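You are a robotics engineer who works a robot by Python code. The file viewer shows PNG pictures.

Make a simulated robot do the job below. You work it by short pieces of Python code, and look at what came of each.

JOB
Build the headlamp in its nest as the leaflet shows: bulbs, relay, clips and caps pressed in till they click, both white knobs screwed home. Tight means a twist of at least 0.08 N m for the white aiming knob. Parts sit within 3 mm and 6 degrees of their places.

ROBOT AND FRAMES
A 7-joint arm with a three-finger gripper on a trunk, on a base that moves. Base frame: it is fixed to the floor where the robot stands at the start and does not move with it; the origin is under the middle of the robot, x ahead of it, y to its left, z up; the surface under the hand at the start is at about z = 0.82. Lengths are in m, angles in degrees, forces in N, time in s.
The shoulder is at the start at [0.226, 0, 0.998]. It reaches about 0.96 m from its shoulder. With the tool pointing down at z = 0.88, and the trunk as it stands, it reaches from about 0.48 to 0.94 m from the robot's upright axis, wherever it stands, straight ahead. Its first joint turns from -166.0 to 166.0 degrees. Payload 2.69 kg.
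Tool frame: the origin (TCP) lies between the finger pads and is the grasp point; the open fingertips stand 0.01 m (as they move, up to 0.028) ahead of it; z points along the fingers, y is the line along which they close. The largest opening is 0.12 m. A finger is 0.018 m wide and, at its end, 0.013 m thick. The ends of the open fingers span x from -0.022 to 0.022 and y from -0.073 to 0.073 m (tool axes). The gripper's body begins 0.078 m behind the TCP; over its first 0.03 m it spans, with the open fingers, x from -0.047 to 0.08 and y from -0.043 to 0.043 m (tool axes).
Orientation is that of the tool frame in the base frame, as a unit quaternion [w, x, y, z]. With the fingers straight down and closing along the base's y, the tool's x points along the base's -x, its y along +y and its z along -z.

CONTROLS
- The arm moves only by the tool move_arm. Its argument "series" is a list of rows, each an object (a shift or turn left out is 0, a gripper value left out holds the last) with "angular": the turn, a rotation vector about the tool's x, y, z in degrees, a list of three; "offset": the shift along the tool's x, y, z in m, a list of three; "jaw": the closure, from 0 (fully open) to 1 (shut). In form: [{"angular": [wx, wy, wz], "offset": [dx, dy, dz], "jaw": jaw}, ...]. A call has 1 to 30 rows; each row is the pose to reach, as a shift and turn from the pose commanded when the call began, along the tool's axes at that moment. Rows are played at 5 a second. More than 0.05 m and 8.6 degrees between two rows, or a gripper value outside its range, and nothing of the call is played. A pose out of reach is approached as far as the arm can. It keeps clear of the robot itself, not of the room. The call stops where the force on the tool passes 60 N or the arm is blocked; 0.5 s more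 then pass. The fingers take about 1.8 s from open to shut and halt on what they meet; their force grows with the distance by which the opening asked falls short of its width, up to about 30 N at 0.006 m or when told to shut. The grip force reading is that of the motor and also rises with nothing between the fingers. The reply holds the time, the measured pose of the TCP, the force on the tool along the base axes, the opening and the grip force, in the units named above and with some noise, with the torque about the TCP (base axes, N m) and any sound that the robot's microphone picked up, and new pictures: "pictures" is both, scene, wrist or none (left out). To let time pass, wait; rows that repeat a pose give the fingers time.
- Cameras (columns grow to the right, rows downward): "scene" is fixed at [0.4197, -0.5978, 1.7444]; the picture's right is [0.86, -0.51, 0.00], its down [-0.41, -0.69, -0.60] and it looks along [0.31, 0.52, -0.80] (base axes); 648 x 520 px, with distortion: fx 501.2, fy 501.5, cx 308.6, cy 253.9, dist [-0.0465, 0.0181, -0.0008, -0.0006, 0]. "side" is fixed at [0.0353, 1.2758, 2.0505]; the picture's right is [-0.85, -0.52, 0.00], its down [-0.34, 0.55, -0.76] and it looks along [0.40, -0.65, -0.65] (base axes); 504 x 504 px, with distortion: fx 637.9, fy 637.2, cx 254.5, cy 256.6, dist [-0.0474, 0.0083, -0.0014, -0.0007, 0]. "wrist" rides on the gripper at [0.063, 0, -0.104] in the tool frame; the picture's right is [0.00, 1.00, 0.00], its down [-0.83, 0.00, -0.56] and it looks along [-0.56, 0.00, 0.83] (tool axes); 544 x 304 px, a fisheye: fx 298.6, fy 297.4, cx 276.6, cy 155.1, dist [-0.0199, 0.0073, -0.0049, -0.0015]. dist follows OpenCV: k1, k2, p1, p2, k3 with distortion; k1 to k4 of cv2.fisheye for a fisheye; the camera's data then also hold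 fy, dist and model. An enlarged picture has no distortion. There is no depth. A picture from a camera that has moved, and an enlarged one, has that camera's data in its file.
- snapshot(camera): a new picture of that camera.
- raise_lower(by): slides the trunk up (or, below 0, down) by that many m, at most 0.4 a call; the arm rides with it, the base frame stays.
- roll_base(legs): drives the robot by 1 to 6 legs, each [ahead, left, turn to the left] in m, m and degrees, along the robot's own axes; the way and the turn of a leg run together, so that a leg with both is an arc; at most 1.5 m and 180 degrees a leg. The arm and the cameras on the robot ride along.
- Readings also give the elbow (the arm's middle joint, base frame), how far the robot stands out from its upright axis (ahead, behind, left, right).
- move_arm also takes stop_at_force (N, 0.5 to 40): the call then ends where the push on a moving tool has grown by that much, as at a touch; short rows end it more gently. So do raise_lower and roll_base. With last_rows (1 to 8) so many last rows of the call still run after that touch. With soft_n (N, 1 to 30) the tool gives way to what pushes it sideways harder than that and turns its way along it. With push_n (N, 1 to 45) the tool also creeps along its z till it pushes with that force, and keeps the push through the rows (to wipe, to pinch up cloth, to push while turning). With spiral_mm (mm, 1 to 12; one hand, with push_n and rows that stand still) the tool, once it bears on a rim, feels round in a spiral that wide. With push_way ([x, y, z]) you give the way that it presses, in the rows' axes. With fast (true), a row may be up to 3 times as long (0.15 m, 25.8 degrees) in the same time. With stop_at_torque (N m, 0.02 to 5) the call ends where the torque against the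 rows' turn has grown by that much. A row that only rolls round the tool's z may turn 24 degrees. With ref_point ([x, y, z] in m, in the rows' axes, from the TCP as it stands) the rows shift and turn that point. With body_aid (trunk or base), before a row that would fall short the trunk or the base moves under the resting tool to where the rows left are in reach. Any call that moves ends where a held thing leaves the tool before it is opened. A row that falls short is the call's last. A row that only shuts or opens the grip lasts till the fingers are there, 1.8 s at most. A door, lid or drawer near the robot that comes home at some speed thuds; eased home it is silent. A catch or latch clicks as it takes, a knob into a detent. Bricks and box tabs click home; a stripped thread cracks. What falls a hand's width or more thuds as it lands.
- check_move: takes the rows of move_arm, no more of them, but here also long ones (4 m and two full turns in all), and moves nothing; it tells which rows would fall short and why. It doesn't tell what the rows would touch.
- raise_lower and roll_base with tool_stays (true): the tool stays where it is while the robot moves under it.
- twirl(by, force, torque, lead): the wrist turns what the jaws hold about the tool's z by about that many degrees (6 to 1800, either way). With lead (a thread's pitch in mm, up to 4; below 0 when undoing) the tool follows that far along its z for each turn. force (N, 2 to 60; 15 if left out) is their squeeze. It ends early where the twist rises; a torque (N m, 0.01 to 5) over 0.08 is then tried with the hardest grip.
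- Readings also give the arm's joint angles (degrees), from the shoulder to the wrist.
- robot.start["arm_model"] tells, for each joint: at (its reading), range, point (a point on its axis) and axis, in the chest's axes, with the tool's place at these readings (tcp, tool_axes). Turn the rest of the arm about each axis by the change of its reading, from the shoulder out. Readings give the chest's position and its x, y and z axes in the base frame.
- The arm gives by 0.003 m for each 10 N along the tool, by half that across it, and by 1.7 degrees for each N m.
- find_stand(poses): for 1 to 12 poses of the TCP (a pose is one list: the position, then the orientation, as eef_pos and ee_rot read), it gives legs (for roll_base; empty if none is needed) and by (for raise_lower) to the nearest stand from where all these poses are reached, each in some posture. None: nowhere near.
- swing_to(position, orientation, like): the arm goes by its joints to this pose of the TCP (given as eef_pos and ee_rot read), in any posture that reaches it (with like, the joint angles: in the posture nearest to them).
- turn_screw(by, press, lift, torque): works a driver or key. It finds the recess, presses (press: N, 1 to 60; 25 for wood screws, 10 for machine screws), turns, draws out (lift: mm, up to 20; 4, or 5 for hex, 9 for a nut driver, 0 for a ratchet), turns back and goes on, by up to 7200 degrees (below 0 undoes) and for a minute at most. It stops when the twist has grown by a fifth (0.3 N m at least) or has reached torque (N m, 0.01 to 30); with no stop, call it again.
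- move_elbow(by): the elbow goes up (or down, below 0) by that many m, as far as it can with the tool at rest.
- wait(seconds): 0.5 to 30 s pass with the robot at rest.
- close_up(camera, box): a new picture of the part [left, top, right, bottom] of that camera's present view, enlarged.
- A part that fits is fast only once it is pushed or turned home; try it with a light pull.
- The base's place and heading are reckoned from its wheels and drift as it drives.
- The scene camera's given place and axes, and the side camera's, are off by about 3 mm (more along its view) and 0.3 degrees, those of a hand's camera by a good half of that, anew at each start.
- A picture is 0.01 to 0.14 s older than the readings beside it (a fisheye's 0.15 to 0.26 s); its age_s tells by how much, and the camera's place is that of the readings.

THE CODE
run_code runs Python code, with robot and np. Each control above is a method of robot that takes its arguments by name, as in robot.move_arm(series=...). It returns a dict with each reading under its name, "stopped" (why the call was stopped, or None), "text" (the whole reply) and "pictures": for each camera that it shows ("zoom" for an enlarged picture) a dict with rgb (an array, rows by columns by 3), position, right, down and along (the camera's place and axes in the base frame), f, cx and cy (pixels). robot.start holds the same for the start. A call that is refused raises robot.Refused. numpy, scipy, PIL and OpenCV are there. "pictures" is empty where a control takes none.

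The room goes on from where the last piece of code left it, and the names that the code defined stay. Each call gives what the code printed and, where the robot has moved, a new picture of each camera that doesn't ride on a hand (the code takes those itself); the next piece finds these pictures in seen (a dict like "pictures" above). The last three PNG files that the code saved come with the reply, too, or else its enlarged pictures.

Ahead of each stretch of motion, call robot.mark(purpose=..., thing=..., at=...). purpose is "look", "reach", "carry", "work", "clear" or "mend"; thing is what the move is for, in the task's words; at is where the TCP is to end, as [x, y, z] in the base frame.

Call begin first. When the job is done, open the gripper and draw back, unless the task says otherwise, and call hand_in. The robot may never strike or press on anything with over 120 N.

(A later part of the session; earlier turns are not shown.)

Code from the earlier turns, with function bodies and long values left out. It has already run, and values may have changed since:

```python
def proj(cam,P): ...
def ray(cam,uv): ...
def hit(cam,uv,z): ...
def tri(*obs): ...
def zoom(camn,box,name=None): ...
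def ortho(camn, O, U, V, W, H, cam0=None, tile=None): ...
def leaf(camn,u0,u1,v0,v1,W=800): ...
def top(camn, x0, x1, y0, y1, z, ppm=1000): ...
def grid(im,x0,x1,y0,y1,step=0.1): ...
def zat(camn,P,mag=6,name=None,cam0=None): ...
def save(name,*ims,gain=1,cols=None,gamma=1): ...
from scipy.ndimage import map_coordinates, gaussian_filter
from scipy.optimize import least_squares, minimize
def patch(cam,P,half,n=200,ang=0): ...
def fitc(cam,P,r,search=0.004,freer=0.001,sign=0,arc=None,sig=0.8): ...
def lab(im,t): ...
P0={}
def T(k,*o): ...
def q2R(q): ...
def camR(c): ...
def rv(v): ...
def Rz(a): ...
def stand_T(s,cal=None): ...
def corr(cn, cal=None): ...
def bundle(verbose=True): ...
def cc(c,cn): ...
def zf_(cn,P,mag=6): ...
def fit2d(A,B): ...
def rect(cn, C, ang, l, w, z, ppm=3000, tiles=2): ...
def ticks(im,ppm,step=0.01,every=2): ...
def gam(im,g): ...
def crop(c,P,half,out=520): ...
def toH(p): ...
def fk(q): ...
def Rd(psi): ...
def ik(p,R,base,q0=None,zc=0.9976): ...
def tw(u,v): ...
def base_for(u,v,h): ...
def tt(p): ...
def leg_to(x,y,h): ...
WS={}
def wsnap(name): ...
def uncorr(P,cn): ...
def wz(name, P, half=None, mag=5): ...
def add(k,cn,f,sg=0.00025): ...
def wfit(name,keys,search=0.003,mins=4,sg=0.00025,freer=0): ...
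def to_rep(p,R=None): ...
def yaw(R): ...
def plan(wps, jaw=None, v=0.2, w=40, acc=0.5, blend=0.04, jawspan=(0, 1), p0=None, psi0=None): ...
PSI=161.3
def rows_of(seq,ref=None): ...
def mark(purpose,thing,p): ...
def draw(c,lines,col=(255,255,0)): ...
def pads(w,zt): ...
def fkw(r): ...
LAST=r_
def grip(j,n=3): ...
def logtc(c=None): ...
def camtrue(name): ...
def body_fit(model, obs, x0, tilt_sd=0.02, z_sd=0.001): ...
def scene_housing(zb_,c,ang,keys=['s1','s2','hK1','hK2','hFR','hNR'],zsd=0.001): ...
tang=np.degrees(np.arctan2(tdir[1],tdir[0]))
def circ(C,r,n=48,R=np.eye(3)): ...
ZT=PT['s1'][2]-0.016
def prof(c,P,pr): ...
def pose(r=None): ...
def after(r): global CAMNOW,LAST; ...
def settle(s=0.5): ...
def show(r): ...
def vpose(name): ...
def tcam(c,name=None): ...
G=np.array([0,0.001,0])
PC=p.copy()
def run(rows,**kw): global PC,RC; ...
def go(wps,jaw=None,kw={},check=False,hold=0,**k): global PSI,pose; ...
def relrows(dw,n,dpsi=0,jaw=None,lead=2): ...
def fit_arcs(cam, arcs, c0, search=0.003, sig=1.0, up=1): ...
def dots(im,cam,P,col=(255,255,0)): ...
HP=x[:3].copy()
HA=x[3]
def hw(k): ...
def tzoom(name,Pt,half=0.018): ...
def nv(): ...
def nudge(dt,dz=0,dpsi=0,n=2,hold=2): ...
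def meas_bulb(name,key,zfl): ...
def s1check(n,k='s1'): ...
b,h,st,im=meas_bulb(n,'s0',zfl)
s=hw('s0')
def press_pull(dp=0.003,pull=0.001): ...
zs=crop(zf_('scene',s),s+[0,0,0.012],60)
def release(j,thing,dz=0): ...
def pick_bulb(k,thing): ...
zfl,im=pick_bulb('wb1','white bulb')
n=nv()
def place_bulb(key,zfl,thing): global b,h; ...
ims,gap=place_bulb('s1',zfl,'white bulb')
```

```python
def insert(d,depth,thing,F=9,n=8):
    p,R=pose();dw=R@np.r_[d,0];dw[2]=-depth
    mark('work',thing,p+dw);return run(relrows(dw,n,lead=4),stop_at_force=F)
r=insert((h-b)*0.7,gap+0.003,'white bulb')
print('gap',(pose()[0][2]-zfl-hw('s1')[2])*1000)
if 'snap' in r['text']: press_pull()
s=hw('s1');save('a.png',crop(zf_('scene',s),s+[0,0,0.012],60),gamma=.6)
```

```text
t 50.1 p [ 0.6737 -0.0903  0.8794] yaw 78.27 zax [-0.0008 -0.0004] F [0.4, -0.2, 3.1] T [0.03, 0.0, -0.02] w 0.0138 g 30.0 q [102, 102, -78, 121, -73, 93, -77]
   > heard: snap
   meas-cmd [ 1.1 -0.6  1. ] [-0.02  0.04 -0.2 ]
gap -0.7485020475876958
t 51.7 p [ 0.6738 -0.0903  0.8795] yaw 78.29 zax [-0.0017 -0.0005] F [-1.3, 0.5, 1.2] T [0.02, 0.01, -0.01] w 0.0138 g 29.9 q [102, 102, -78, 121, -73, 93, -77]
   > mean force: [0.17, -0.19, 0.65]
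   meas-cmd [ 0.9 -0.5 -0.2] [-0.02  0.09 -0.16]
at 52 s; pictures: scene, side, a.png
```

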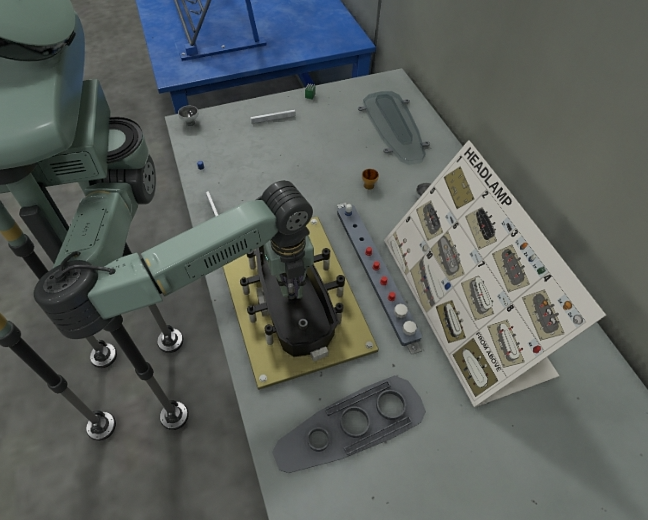

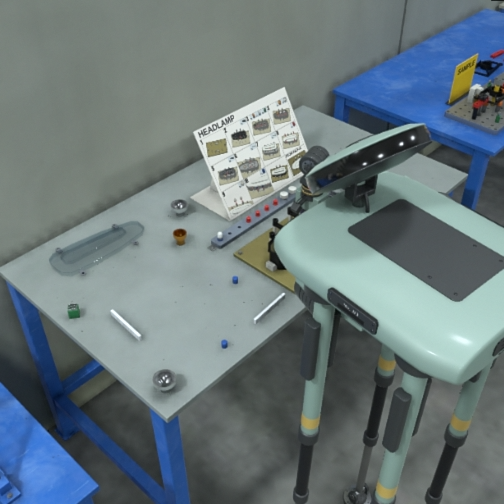

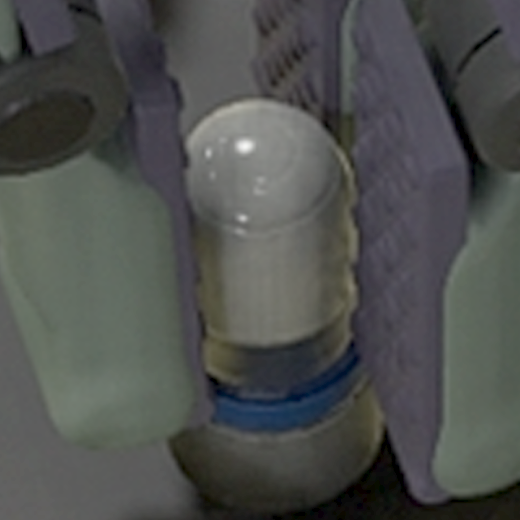

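```python
def meanF(r):
    return r['mean force'] if 'mean force' in r else r['force']
def press_pull(dp=0.003,pull=0.001):
    f=max(0,LAST['force'][2])*0.00033;pull+=f;dp-=f
    return run([dict(offset=[0,0,z]) for z in(dp*.6,dp,dp,0,-pull,-pull,-pull,-pull)])
r=run([dict(offset=[0,0,-0.001])]*3);print(meanF(r))
assert meanF(r)[2]<-1.2
release(0.76,'white bulb',0.001)
zfl,im=pick_bulb('wb0','white bulb');print(zfl)
ims,gap=place_bulb('s2',zfl,'white bulb');save('a.png',im,*ims,cols=3)
```

```text
t 52.4 p [ 0.6738 -0.0903  0.8794] yaw 78.28 zax [-0.0015 -0.0004] F [0.1, 0.3, 0.9] T [0.04, 0.02, 0.0] w 0.0138 g 29.9 q [102, 102, -78, 121, -73, 93, -77]
   > mean force: [0.21, -0.39, -0.26]
   meas-cmd [ 0.7 -0.4 -1.1] [-0.01  0.06 -0.15]
[0.21, -0.39, -0.26]
Traceback (most recent call last):
  File "code46", line 7, in <module>
    assert meanF(r)[2]<-1.2
           ^^^^^^^^^^^^^^^^
AssertionError
at 52 s; pictures: scene, side
```

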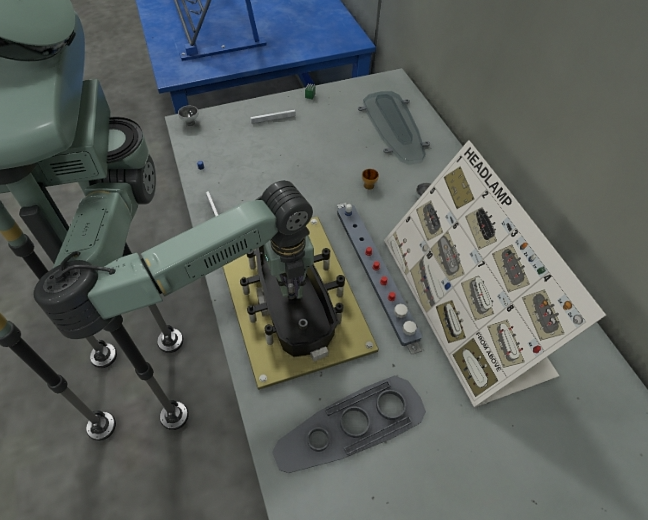

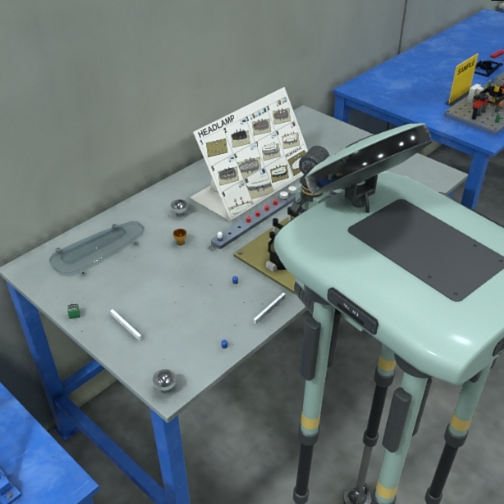

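```python
r=run([dict(offset=[0,0,-0.0015])]*3);print(meanF(r))
s=hw('s1');save('a.png',crop(zf_('scene',s),s+[0,0,0.012],60),gamma=.6)
```

```text
t 53.1 p [ 0.6738 -0.0903  0.8794] yaw 78.28 zax [-0.0015 -0.0002] F [0.3, 0.0, -2.8] T [0.0, 0.01, -0.01] w 0.0138 g 29.9 q [102, 102, -78, 121, -73, 93, -77]
   > mean force: [0.18, 0.46, -2.62]
   meas-cmd [ 0.6 -0.3 -2.4] [ 0.    0.05 -0.12]
[0.18, 0.46, -2.62]
at 53 s; pictures: scene, side, a.png
```

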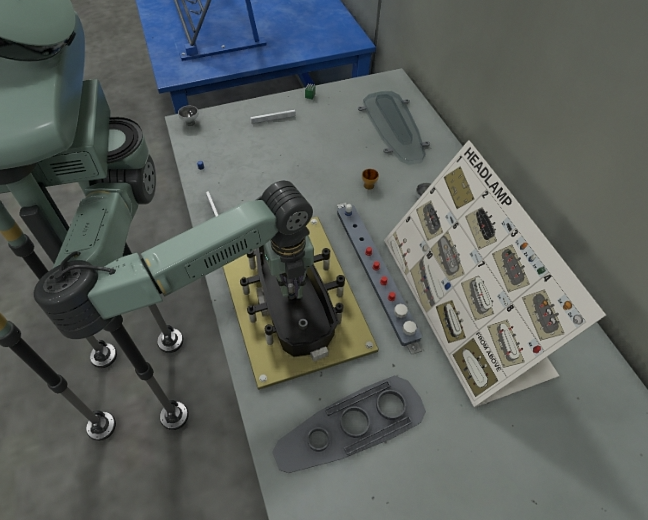

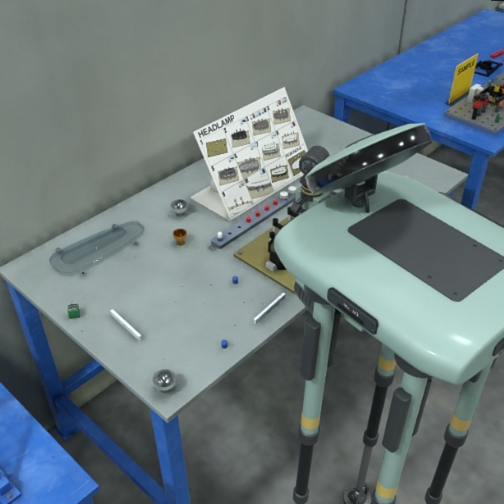

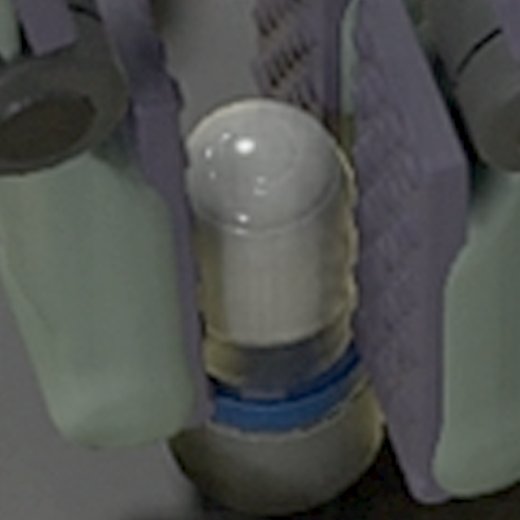

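```python
def press_pull(dp=0.003,pull=0.002):
    f=max(0,LAST['force'][2])*0.0004;pull+=f;dp-=f
    return run([dict(offset=[0,0,z]) for z in(dp*.6,dp,dp,0,-pull,-pull,-pull,-pull)])
release(0.76,'white bulb',0.002)
zfl,im=pick_bulb('wb0','white bulb');print(zfl)
ims,gap=place_bulb('s2',zfl,'white bulb');save('a.png',im,*ims,cols=3)
```

```text
t 53.9 p [ 0.6726 -0.0897  0.8776] yaw 78.32 zax [-0.0016  0.0017] F [0.1, -0.8, 0.7] T [0.02, 0.01, 0.01] w 0.0283 g 0.0 q [102, 102, -78, 121, -73, 93, -77]
   meas-cmd [-0.7  0.4 -1.8] [ 0.11  0.05 -0.06]
t 56.6 p [0.9043 0.0444 0.9037] yaw 78.35 zax [-0.002   0.0011] F [0.3, -0.9, -0.1] T [-0.01, 0.02, -0.01] w 0.0283 g 0.1 q [60, 108, -84, 103, -71, 92, -53]
   > mean force: [-0.18, 0.05, -0.51]
   meas-cmd [-1.3  0.6  0.7] [0.06 0.12 0.19]
seen [-0.11  2.54] 5.5 pred [-0.39  2.57 69.2 ]
t 58.0 p [0.9059 0.0443 0.8655] yaw 78.35 zax [-0.0012 -0.0001] F [0.2, 0.6, -0.2] T [-0.01, 0.02, -0.02] w 0.0283 g 0.2 q [60, 105, -87, 104, -74, 89, -52]
   meas-cmd [-0.7  0.2  0.4] [-0.01  0.05  0.17]
t 59.3 p [0.9058 0.0442 0.8656] yaw 78.35 zax [-0.0011 -0.0002] F [0.1, 0.2, -0.7] T [0.05, 0.02, 0.01] w 0.0135 g 30.2 q [60, 105, -87, 104, -74, 89, -52]
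   > mean force: [0.14, -0.09, 0.04]
   meas-cmd [-0.7  0.   0.4] [-0.02  0.04  0.14]
0.031173681909890005
t 63.0 p [ 0.6563 -0.1646  0.8923] yaw 78.25 zax [-0.0015  0.0003] F [0.3, 0.3, 0.0] T [0.01, -0.02, -0.01] w 0.0135 g 29.5 q [103, 102, -79, 109, -75, 96, -89]
   > mean force: [-0.2, 0.07, -0.31]
   meas-cmd [-0.9 -0.2 -0.8] [ 0.02  0.08 -0.26]
bulb [-1.47  1.21] 6.9 socket [-0.66  3.43] 4.9 pred [-0.39  2.17 43.87]
t 64.1 p [ 0.6593 -0.1632  0.892 ] yaw 78.42 zax [-0.0027  0.0009] F [-0.7, -0.8, 0.4] T [-0.01, 0.03, -0.02] w 0.0135 g 29.8 q [102, 102, -79, 109, -75, 96, -88]
   meas-cmd [0.  0.9 1. ] [ 0.05  0.14 -0.05]
bulb [-1.5   1.22] 6.2 socket [-2.48  1.76] 5.2 pred [-2.41 -0.48 43.55]
t 65.2 p [ 0.6601 -0.164   0.8882] yaw 78.33 zax [-0.0007 -0.    ] F [0.2, 0.3, 0.8] T [0.01, 0.0, 0.02] w 0.0135 g 29.9 q [102, 102, -80, 109, -75, 96, -89]
   meas-cmd [ 0.5  1.  -1.1] [-0.01  0.01 -0.14]
bulb [-1.48  1.21] 6.6 socket [-0.92  0.97] 5.3 pred [-1.79 -1.52 39.78]
at 65 s; pictures: scene, side, a.png
```

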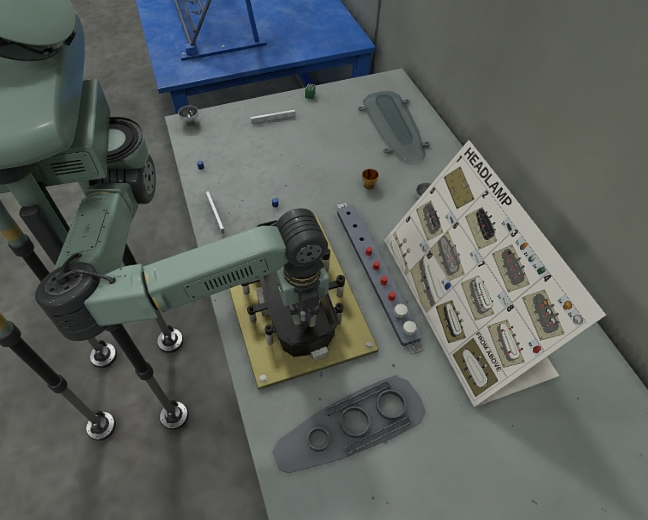

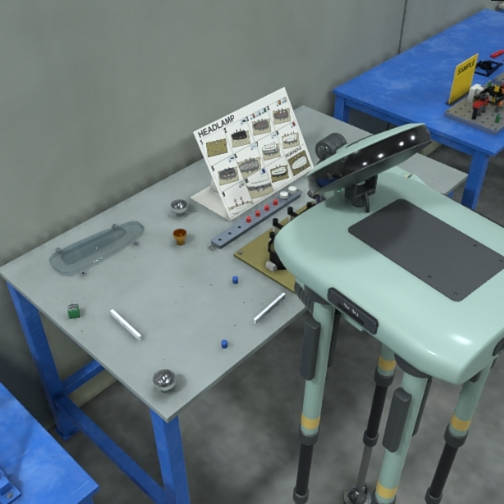

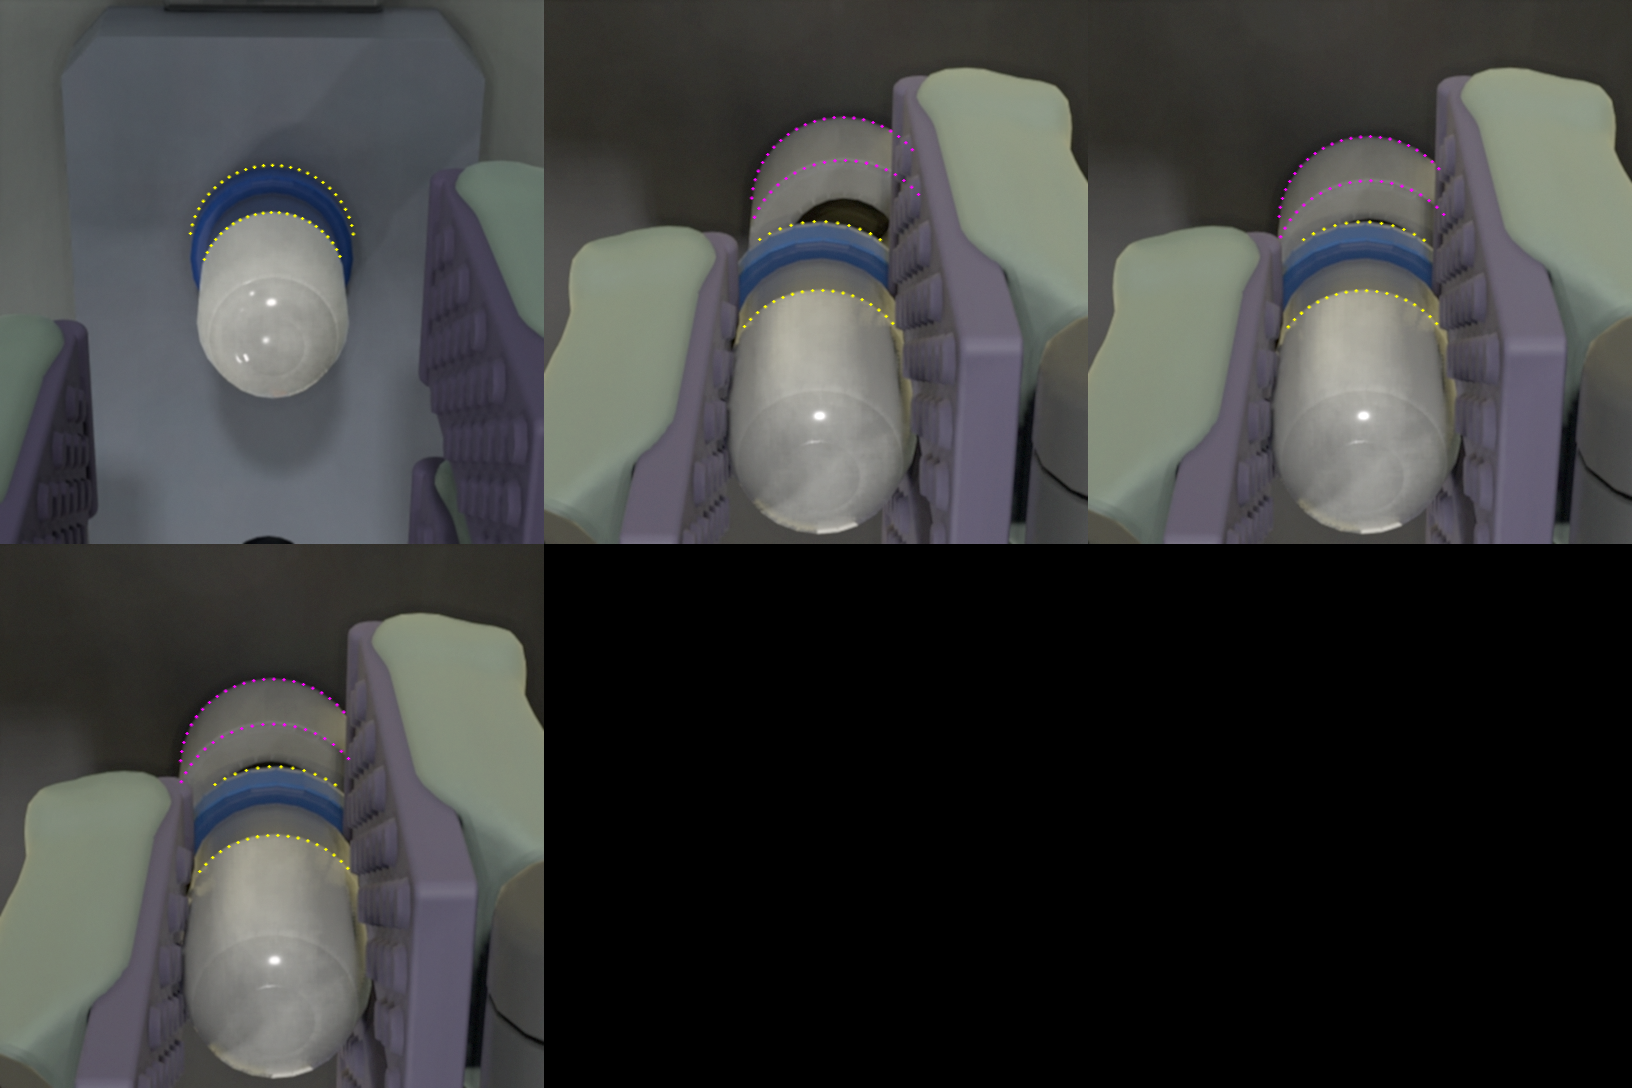

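```python
r=insert((h-b)*0.3,gap+0.004,'white bulb')
print('gap',(pose()[0][2]-zfl-hw('s2')[2])*1000)
if 'snap' in r['text']: press_pull()
s=hw('s2');save('a.png',crop(zf_('scene',s),s+[0,0,0.012],60),gamma=.6)
```

```text
t 67.0 p [ 0.6597 -0.1642  0.8795] yaw 78.34 zax [-0.0017  0.0001] F [-0.8, 0.9, 5.7] T [0.04, 0.06, 0.01] w 0.0135 g 29.8 q [102, 101, -81, 110, -76, 95, -88]
   > heard: snap
   meas-cmd [0.  0.4 3.1] [-0.    0.06 -0.1 ]
gap -0.08714656827835121
t 68.7 p [ 0.6592 -0.1646  0.8801] yaw 78.39 zax [-0.0021  0.0009] F [-0.9, 0.8, -2.2] T [0.0, 0.04, 0.05] w 0.0135 g 30.6 q [102, 101, -80, 109, -76, 95, -88]
   > mean force: [-0.63, 0.35, -2.5]
   meas-cmd [-0.5 -0.1 -1.3] [ 0.04  0.07 -0.04]
at 69 s; pictures: scene, side, a.png
```

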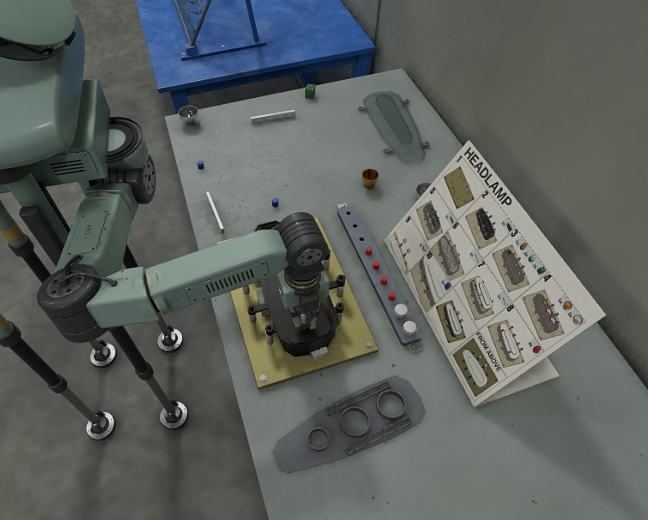

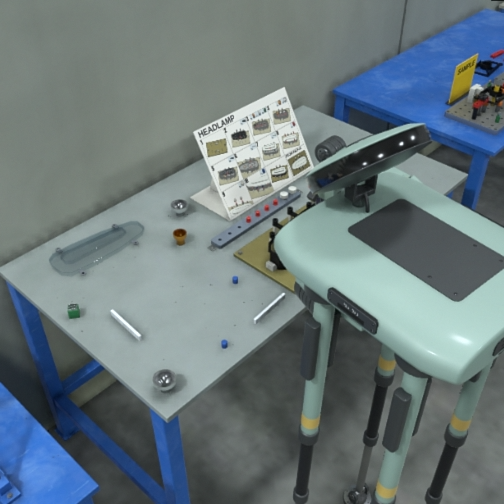

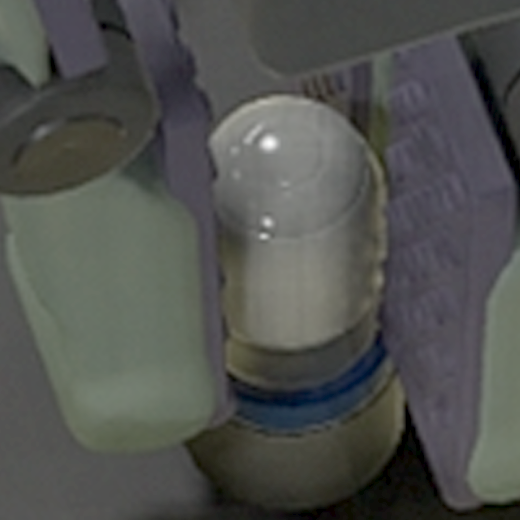

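```python
def fit_poly(cam,edges,c0,a0,search=0.003,asearch=3,sig=1.0):
    # edges: (p,q,normal[,sign]) in the part frame (z absolute); returns xy, angle
    img=np.sqrt(gaussian_filter(cam['rgb'].astype(np.float32),(sig,sig,0)).clip(0))*16
    A=[];N=[];SG=[]
    for e in edges:
        p,q,nn=map(np.array,e[:3]);m=int(np.clip(np.linalg.norm(q-p)/0.001,6,40));t=np.linspace(0.1,0.9,m)[:,None]
        A.append(p+(q-p)*t);N.append(np.tile(nn,(m,1)));SG+=[e[3] if len(e)>3 else 0]*m
    A=np.vstack(A).astype(float);N=np.vstack(N).astype(float);SG=np.array(SG)
    d=max(np.linalg.norm(np.r_[c0[:2],A[0,2]]-cam['position'])/cam['f']*0.9,0.00012)
    def score(X,a):
        X=np.atleast_2d(X);C=np.c_[X,np.zeros(len(X))][:,None,:];o=[];Ra=Rz(a)
        for s in(-1,1):
            m=proj(cam,(C+(A+s*d*N)@Ra.T).reshape(-1,3));o.append(np.stack([map_coordinates(img[...,c],[m[:,1],m[:,0]],order=1,mode='nearest') for c in range(3)],-1))
        g=(o[0]-o[1]).reshape(len(X),len(A),3);v=np.where(SG==0,np.linalg.norm(g,axis=-1),np.maximum(0,SG*g.sum(-1)/1.7))
        return np.sqrt(v+.5).mean(1)
    g=np.arange(-search,search+1e-9,max(d,search/16));X=np.array([[c0[0]+a,c0[1]+b] for a in g for b in g]);best=(-1,)
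    for a in (a0+np.linspace(-asearch,asearch,9) if asearch else [a0]):
        s=score(X,a);i=np.argmax(s)
        if s[i]>best[0]:best=(s[i],X[i],a)
    _,x,a=best;k=1 if asearch else 0
    o=minimize(lambda y:-score(x+y[:2]*1e-3,a+k*y[2])[0],np.zeros(3),method='Nelder-Mead',options=dict(initial_simplex=np.vstack([np.zeros(3),np.eye(3)*0.15]),xatol=0.005,fatol=1e-4));x=x+o.x[:2]*1e-3;a=a+k*o.x[2]
    return x,a,-o.fun,A@Rz(a).T+np.r_[x,0]
def box_lines(c,a,lx,ly,z0,z1):
    P=lambda z:np.array([[lx,ly,z],[-lx,ly,z],[-lx,-ly,z],[lx,-ly,z],[lx,ly,z]])@Rz(a).T+np.r_[c[:2],0]
    return [P(z0),P(z1)]+[[u,v] for u,v in zip(P(z0),P(z1))]
rel=np.array([1.0712,0.5038,ZT]);rela=42.0
R1=crop(zf_('scene',rel),rel+[0,0,.015],65);R2=crop(zf_('side',rel),rel+[0,0,.015],65)
L=box_lines(rel,rela,0.014,0.012,ZT,ZT+0.03)
save('a.png',draw(R1,L),draw(R2,L))
release(0.74,'white bulb',0.002)
tg_=np.r_[rel[:2],0.895]-Rd(rela)@G
mark('reach','relay',np.r_[tg_[:2],ZT+0.04])
go([(np.r_[PC[:2],0.95],PSI),(np.r_[tg_[:2],0.945],rela),(tg_,rela)],jaw=0.665,jawspan=(0.3,0.7),blend=0.03,hold=2,check=True,v=0.22)
n=nv();z=wz(n,rel+[0,0,0.015],half=0.03);save('b.png',draw(z,L),WS[n])
```

```text
t 69.5 p [ 0.6594 -0.1646  0.8802] yaw 78.39 zax [-0.0019  0.0007] F [-0.4, 0.4, -0.3] T [0.0, 0.0, 0.02] w 0.0317 g 0.1 q [102, 101, -80, 109, -76, 95, -88]
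   meas-cmd [-0.2 -0.1  1.1] [ 0.03  0.05 -0.03]
25 every row is in reach
t 74.7 p [1.0696 0.5055 0.8953] yaw 42.25 zax [0.0049 0.0045] F [0.6, -0.3, 0.2] T [-0.02, 0.02, -0.02] w 0.0395 g 0.2 q [-13, 106, -95, 57, -74, 94, 8]
   > mean force: [0.23, -0.1, 0.04]
   meas-cmd [-0.9  0.9  0.3] [ 0.25 -0.28  0.25]
at 75 s; pictures: scene, side, a.png, b.png
```

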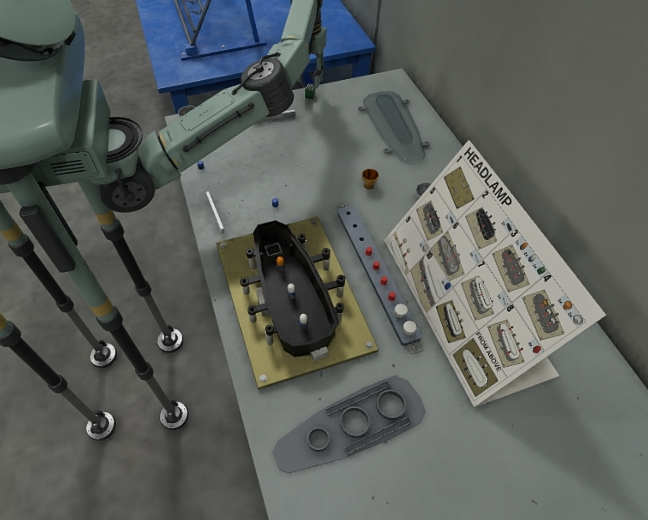

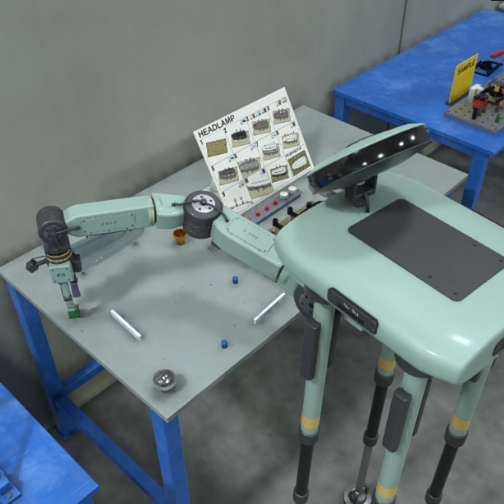

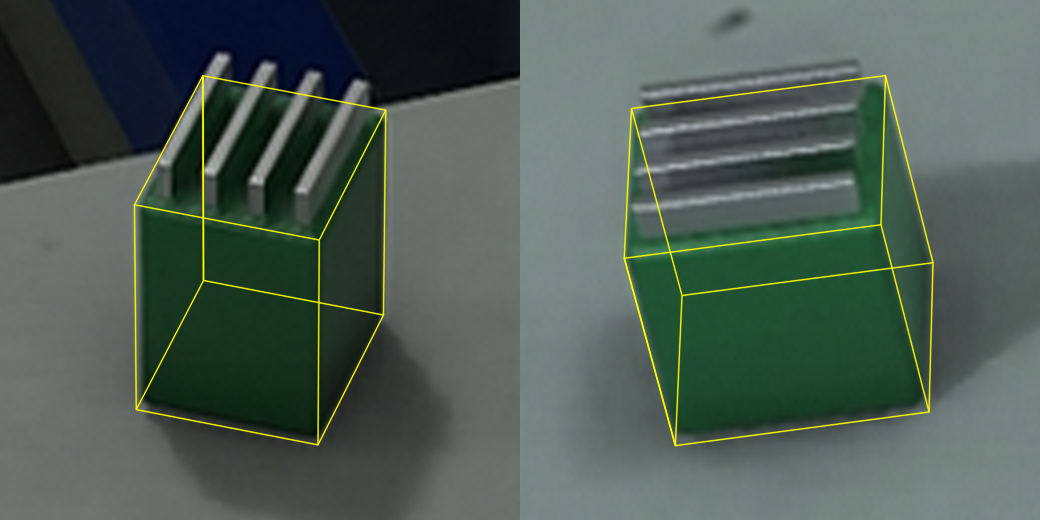

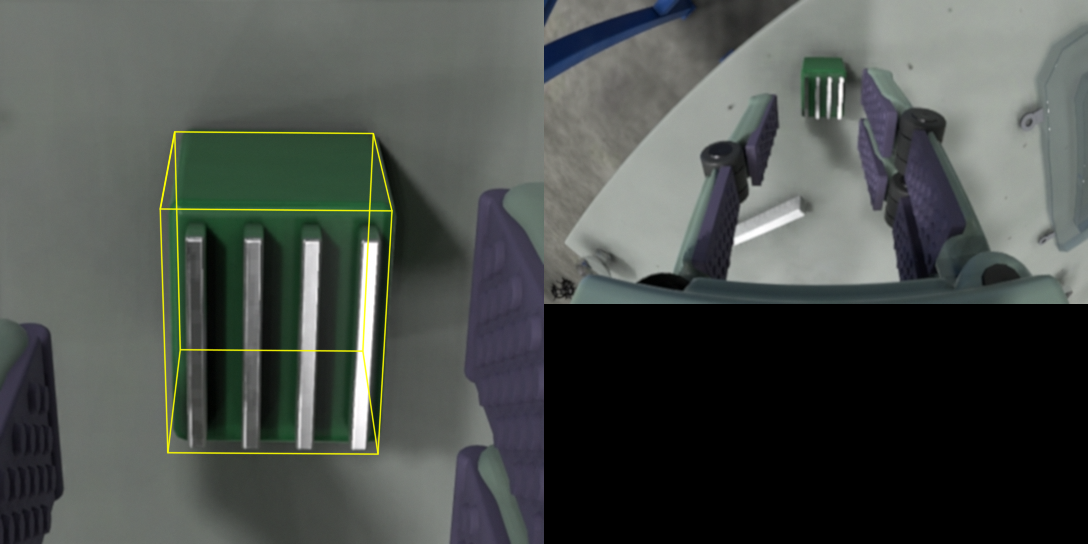

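```python
def relay_edges(zb):
    # tool frame: z grows downward; zb = bottom
    E=[([.0135,-.0115,zb],[.0135,.0115,zb],[1,0,0]),([-.0135,-.0115,zb-.029],[-.0135,.0115,zb-.029],[-1,0,0])]
    for s in(-1,1):E.append(([-.0135,s*.0115,zb-.029],[.0135,s*.0115,zb-.029],[0,s,0]))
    for y in(-.0087,-.0029,.0029,.0087):
        for s in(-1,1):E.append(([-.012,y+s*.0008,zb-.035],[.012,y+s*.0008,zb-.035],[0,s,0],1))
    return E
p,R=vpose(n);st=R.T@(rel-p);z=tzoom(n,st-[0,0,0.015],0.025)
b,a,sb,A=fit_poly(z,relay_edges(st[2]),st,0);print(b*1000,a,sb,st*1000);im=dots(z['rgb'],z,A)
assert abs(a)<3 and np.linalg.norm(b-st[:2])<0.003
dw=R@np.r_[b-[-0.001,0.0006],st[2]]+[0,0,0.040]
run(relrows(dw,6,dpsi=-a));grip(1.0)
zrb=pose()[0][2]-ZT;print(zrb)
n=nv();z=tzoom(n,[0,0,zrb-0.015],0.025);b,a,sb,A=fit_poly(z,relay_edges(zrb),[-.001,.0006],0);print(b*1000,a,sb)
save('a.png',im,dots(z['rgb'],z,A))
```

```text
[0.33001826 3.03506202] 0.6434622274294557 6.878629452026415 [-0.44398603  2.31359077 74.83329823]
t 76.4 p [1.0722 0.5043 0.8617] yaw 41.73 zax [0.004  0.0045] F [0.6, 0.4, -0.4] T [0.0, -0.01, -0.03] w 0.0395 g 0.0 q [-12, 103, -97, 58, -75, 91, 9]
   meas-cmd [-1.1  0.1  1.5] [ 0.22 -0.19  0.34]
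t 77.7 p [1.0734 0.5044 0.8617] yaw 41.19 zax [0.0041 0.0051] F [-0.2, 0.1, 0.4] T [0.03, 0.02, -0.04] w 0.0241 g 29.8 q [-12, 103, -97, 58, -75, 91, 10]
   > mean force: [-0.18, -0.07, -0.1]
   meas-cmd [0.3 0.2 1.2] [ 0.22 -0.16 -0.26]
0.04124475877480527
[-1.22545014  0.848762  ] -0.15487191860502433 5.656863071832459
at 78 s; pictures: scene, side, a.png
```

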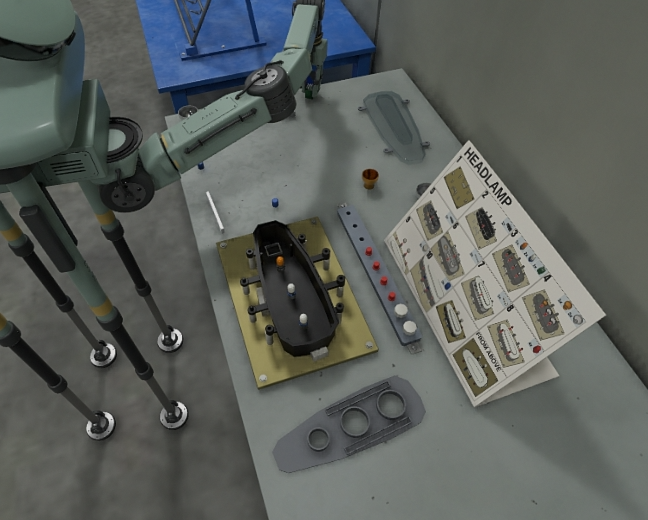

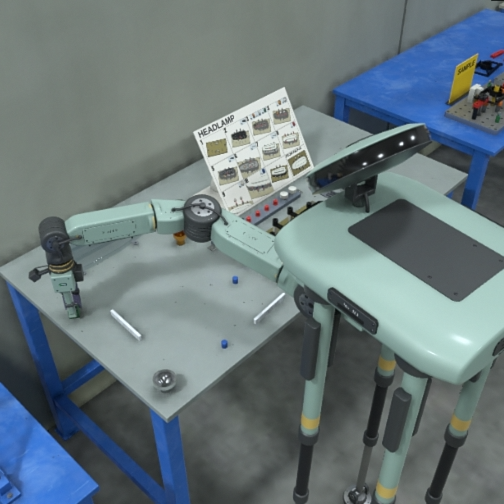

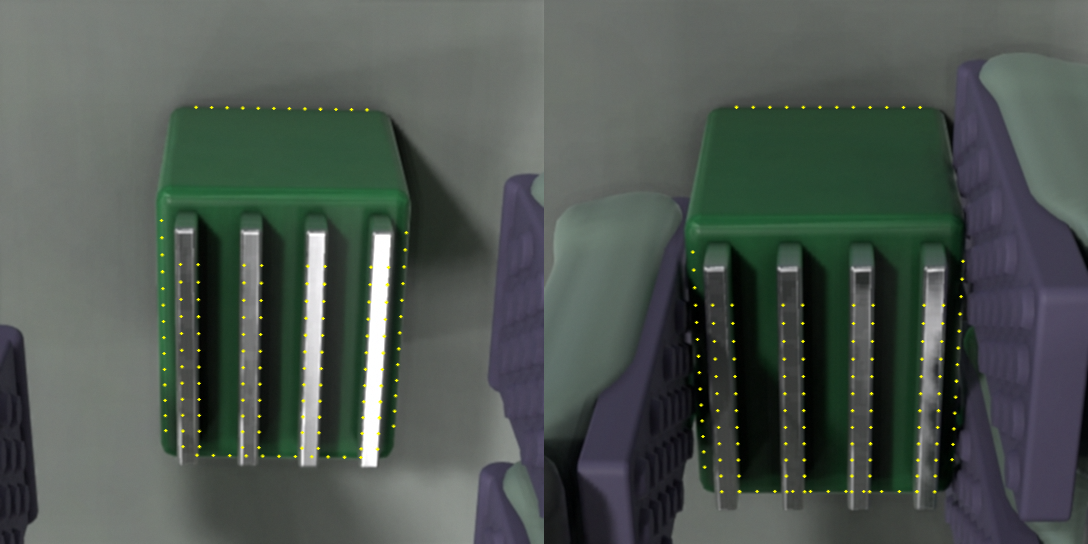

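```python
x,_=scene_housing(ZT+0.012,HP,HA,keys=['hK1','hK2','hFL','hFR','hNL','hNR'],zsd=1e-5)
pk_=hw([0.1272,0.0002,0.0118]);pa=HA-90
brel=b.copy();arel=a
tg_=np.r_[pk_[:2],pk_[2]+zrb+0.006]-Rd(pa)@np.r_[brel,0]
mark('carry','relay',np.r_[tg_[:2],HP[2]+0.004+zrb])
go([(np.r_[PC[:2],0.94],PSI),(np.r_[tg_[:2],0.965],pa),(tg_,pa)],blend=0.03,hold=3,check=True,v=0.22,acc=0.4)
def pocket_edges(zt):
    E=[([.0144,-.0124,zt],[.0144,.0124,zt],[1,0,0],-1),([.0168,-.0148,zt],[.0168,.0148,zt],[1,0,0],0)]
    for s in(-1,1):E+=[([.009,s*.0148,zt],[.017,s*.0148,zt],[0,s,0],1),([.011,s*.0124,zt],[.0145,s*.0124,zt],[0,s,0],-1)]
    return E
def meas_relay():
    n=nv();p,R=vpose(n);st=R.T@(pk_-p);z=tzoom(n,[0.005,0,zrb-0.008],0.028)
    b,a,sb,A=fit_poly(z,relay_edges(zrb),brel,0,search=0.0015)
    a0=yaw(R)-pa
    h,ah,sh,B=fit_poly(z,pocket_edges(st[2]),st,a0,search=0.003,asearch=1.5)
    print('relay',(b*1000).round(2),round(a,2),round(sb,1),'pocket',(h*1000).round(2),round(ah,2),round(sh,1),'pred',(st*1000).round(2),round(a0,2))
    return b,a,h,ah,st[2]-zrb,dots(dots(gam(z['rgb'],.7),z,A),z,B,(255,0,255))
b,a,h,ah,gap,im=meas_relay()
save('a.png',im,gam(crop(zf_('scene',pk_),pk_+[0,0,0.02],110)['rgb'],.6))
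```

```text
housing [ 0.674  -0.0917  0.8325] 79.4 [ 0.02 -0.07] [0.9  0.18 0.24 0.84 0.44 0.47]
23 every row is in reach
t 82.4 p [0.7006 0.0367 0.8916] yaw -11.38 zax [-0.0023 -0.0027] F [0.2, -0.1, -0.6] T [0.02, 0.03, -0.03] w 0.0241 g 29.6 q [93, 100, -70, 135, -69, 96, 37]
   > mean force: [-0.07, -0.52, -0.46]
   meas-cmd [0.7 2.3 0.1] [-0.15  0.13  0.11]
relay [-1.04  0.69] -0.75 5.7 pocket [-2.15  3.07] -0.35 4.7 pred [-1.34  3.09 47.37] 0.11
at 82 s; pictures: scene, side, a.png
```

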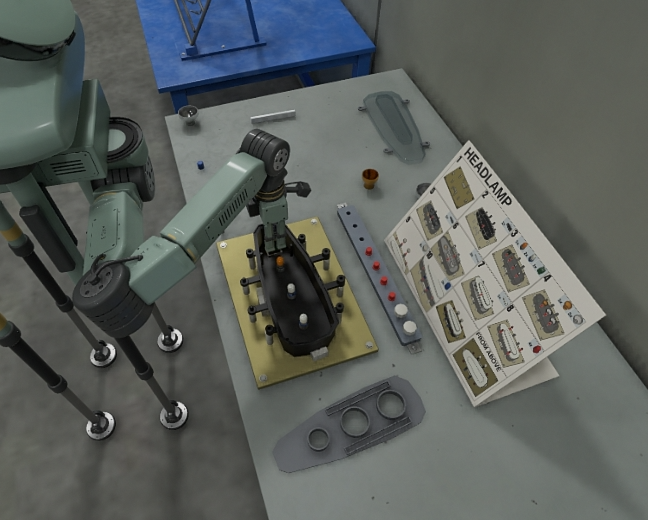

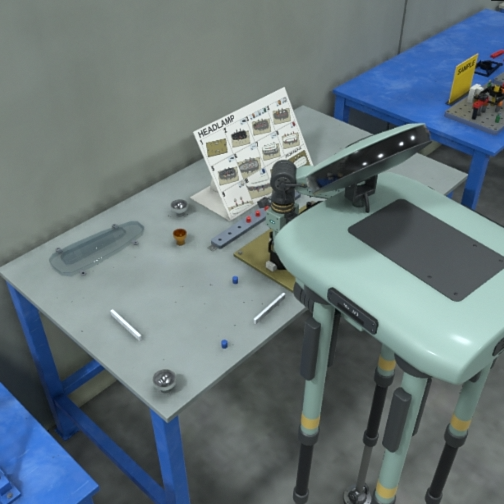

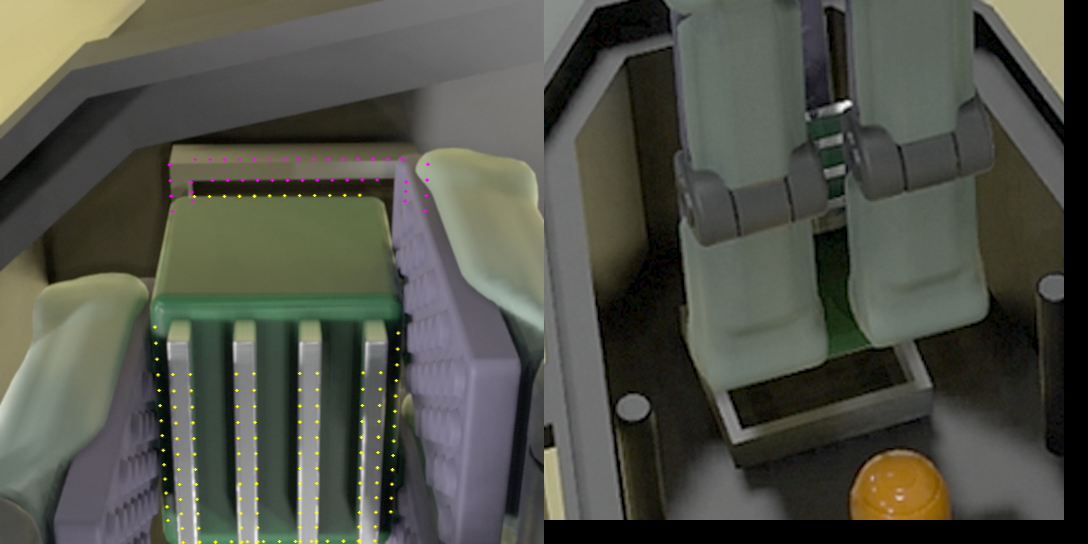

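```python
nudge(h-b,-0.0025,dpsi=-(ah-a),n=4,hold=1)
b,a,h,ah,gap,im=meas_relay();print(gap)
save('a.png',im,gam(crop(zf_('scene',pk_),pk_+[0,0,0.02],110)['rgb'],.6))
```

```text
t 83.6 p [0.6975 0.0329 0.8892] yaw -11.92 zax [-0.0006 -0.0014] F [0.6, -1.0, -0.1] T [0.0, 0.0, 0.0] w 0.0241 g 29.9 q [94, 100, -71, 135, -69, 96, 37]
   meas-cmd [-1.   0.2  0.2] [-0.06  0.01 -0.05]
relay [-1.05  0.65] -0.54 5.5 pocket [-1.17  0.41] -0.9 4.8 pred [ 0.88 -1.16 44.96] -0.43
0.0037202328038447793
at 84 s; pictures: scene, side, a.png
```

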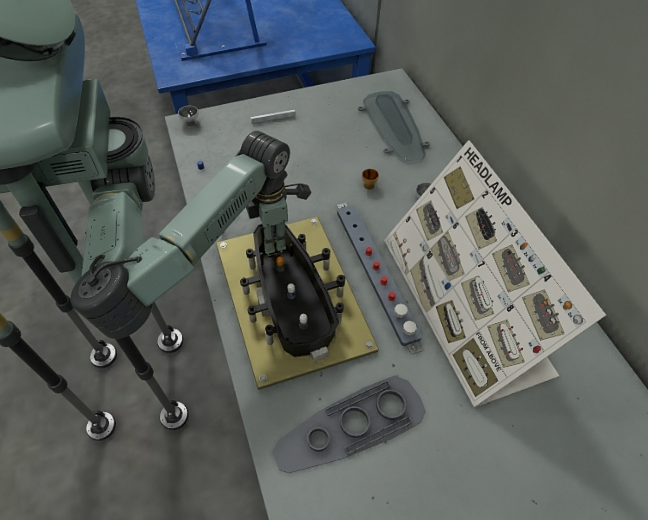

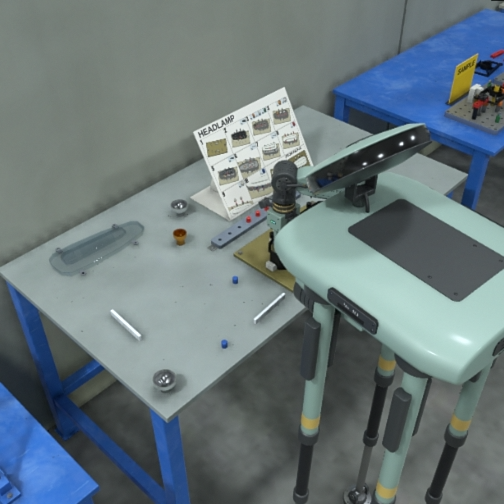

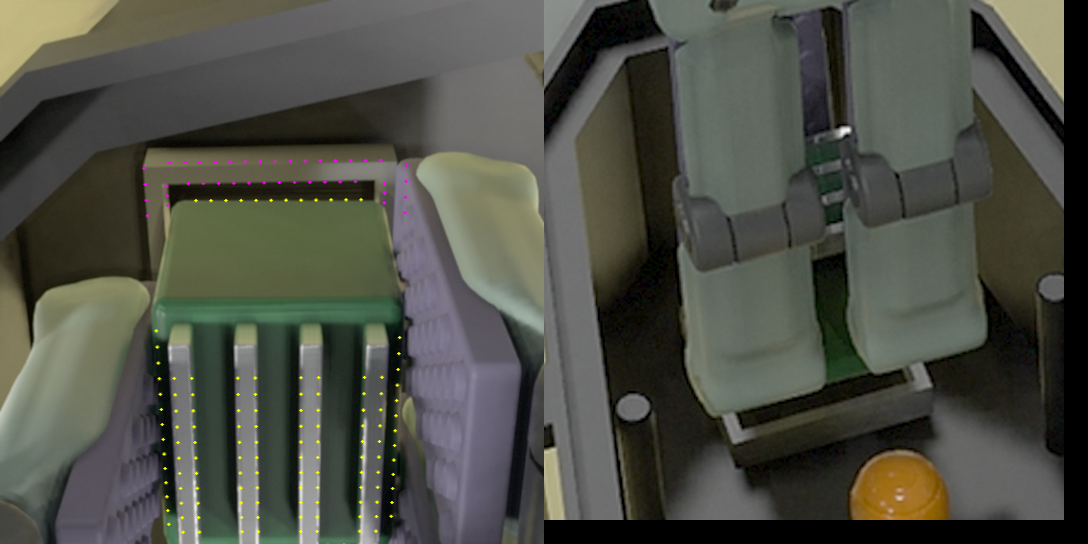

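```python
r=insert([-0.0001,-0.0005],gap+0.008+0.004,'relay',F=7,n=10)
print('above floor',(pose()[0][2]-zrb-HP[2]-0.004)*1000)
n=nv();z=tzoom(n,[0.005,0,zrb-0.008],0.028)
save('a.png',z,crop(zf_('scene',pk_),pk_+[0,0,0.02],110),gamma=.6)
```

```text
t 85.6 p [0.6974 0.0335 0.8808] yaw -11.85 zax [0.002  0.0043] F [0.4, 2.1, -2.2] T [0.13, -0.04, 0.01] w 0.0241 g 30.0 q [94, 99, -72, 135, -70, 96, 37]
   > stopped in row 8: the force on the tool changed by as much as was asked; the commanded pose now lies on the row's line, as far along as the tool got
   meas-cmd [0. 0. 0.] [ 0.28 -0.14  0.04]
above floor 3.1370448062606506
at 86 s; pictures: scene, side, a.png
```

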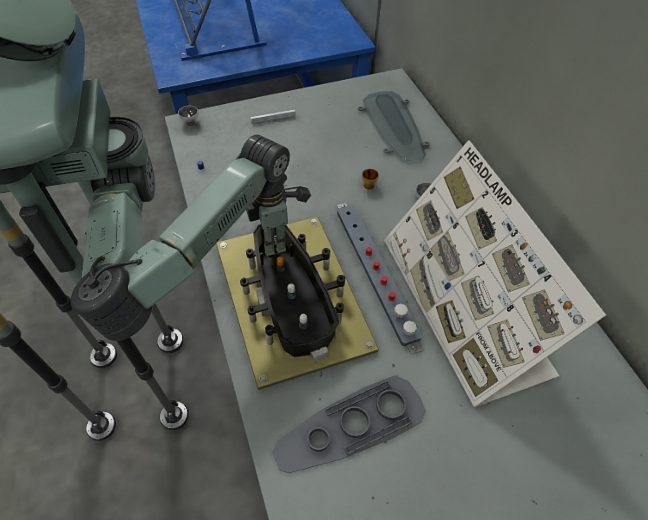

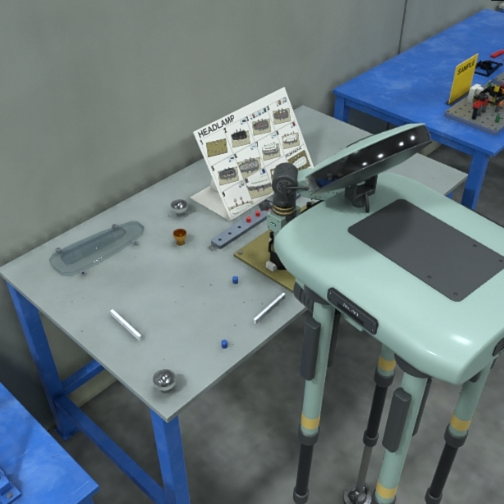

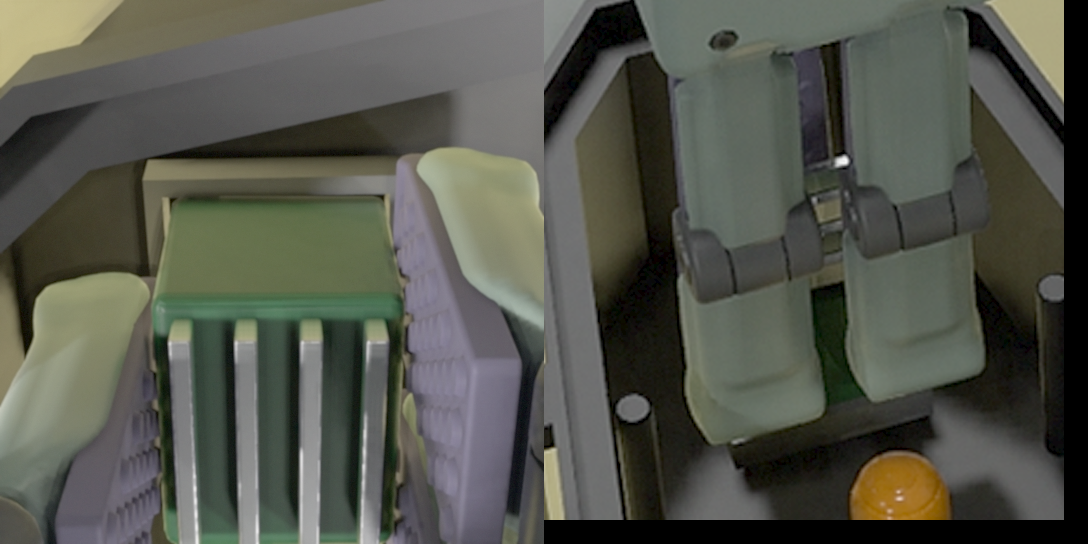

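```python
r=insert([0,0],0.010,'relay',F=20,n=8)
print('above floor',(pose()[0][2]-zrb-HP[2]-0.004)*1000)
n=nv();z=tzoom(n,[0.005,0,zrb-0.008],0.028)
save('a.png',z,crop(zf_('scene',pk_),pk_+[0,0,0.02],110),gamma=.6)
```

```text
t 87.4 p [0.6971 0.0334 0.8767] yaw -11.93 zax [0.0059 0.0012] F [1.3, 1.9, 11.7] T [0.08, 0.02, -0.01] w 0.0241 g 29.7 q [94, 99, -72, 136, -71, 95, 37]
   > heard: snap
   meas-cmd [-0.4 -0.1  5.8] [ 0.06 -0.34 -0.06]
above floor -1.0423590351725762
at 87 s; pictures: scene, side, a.png
```

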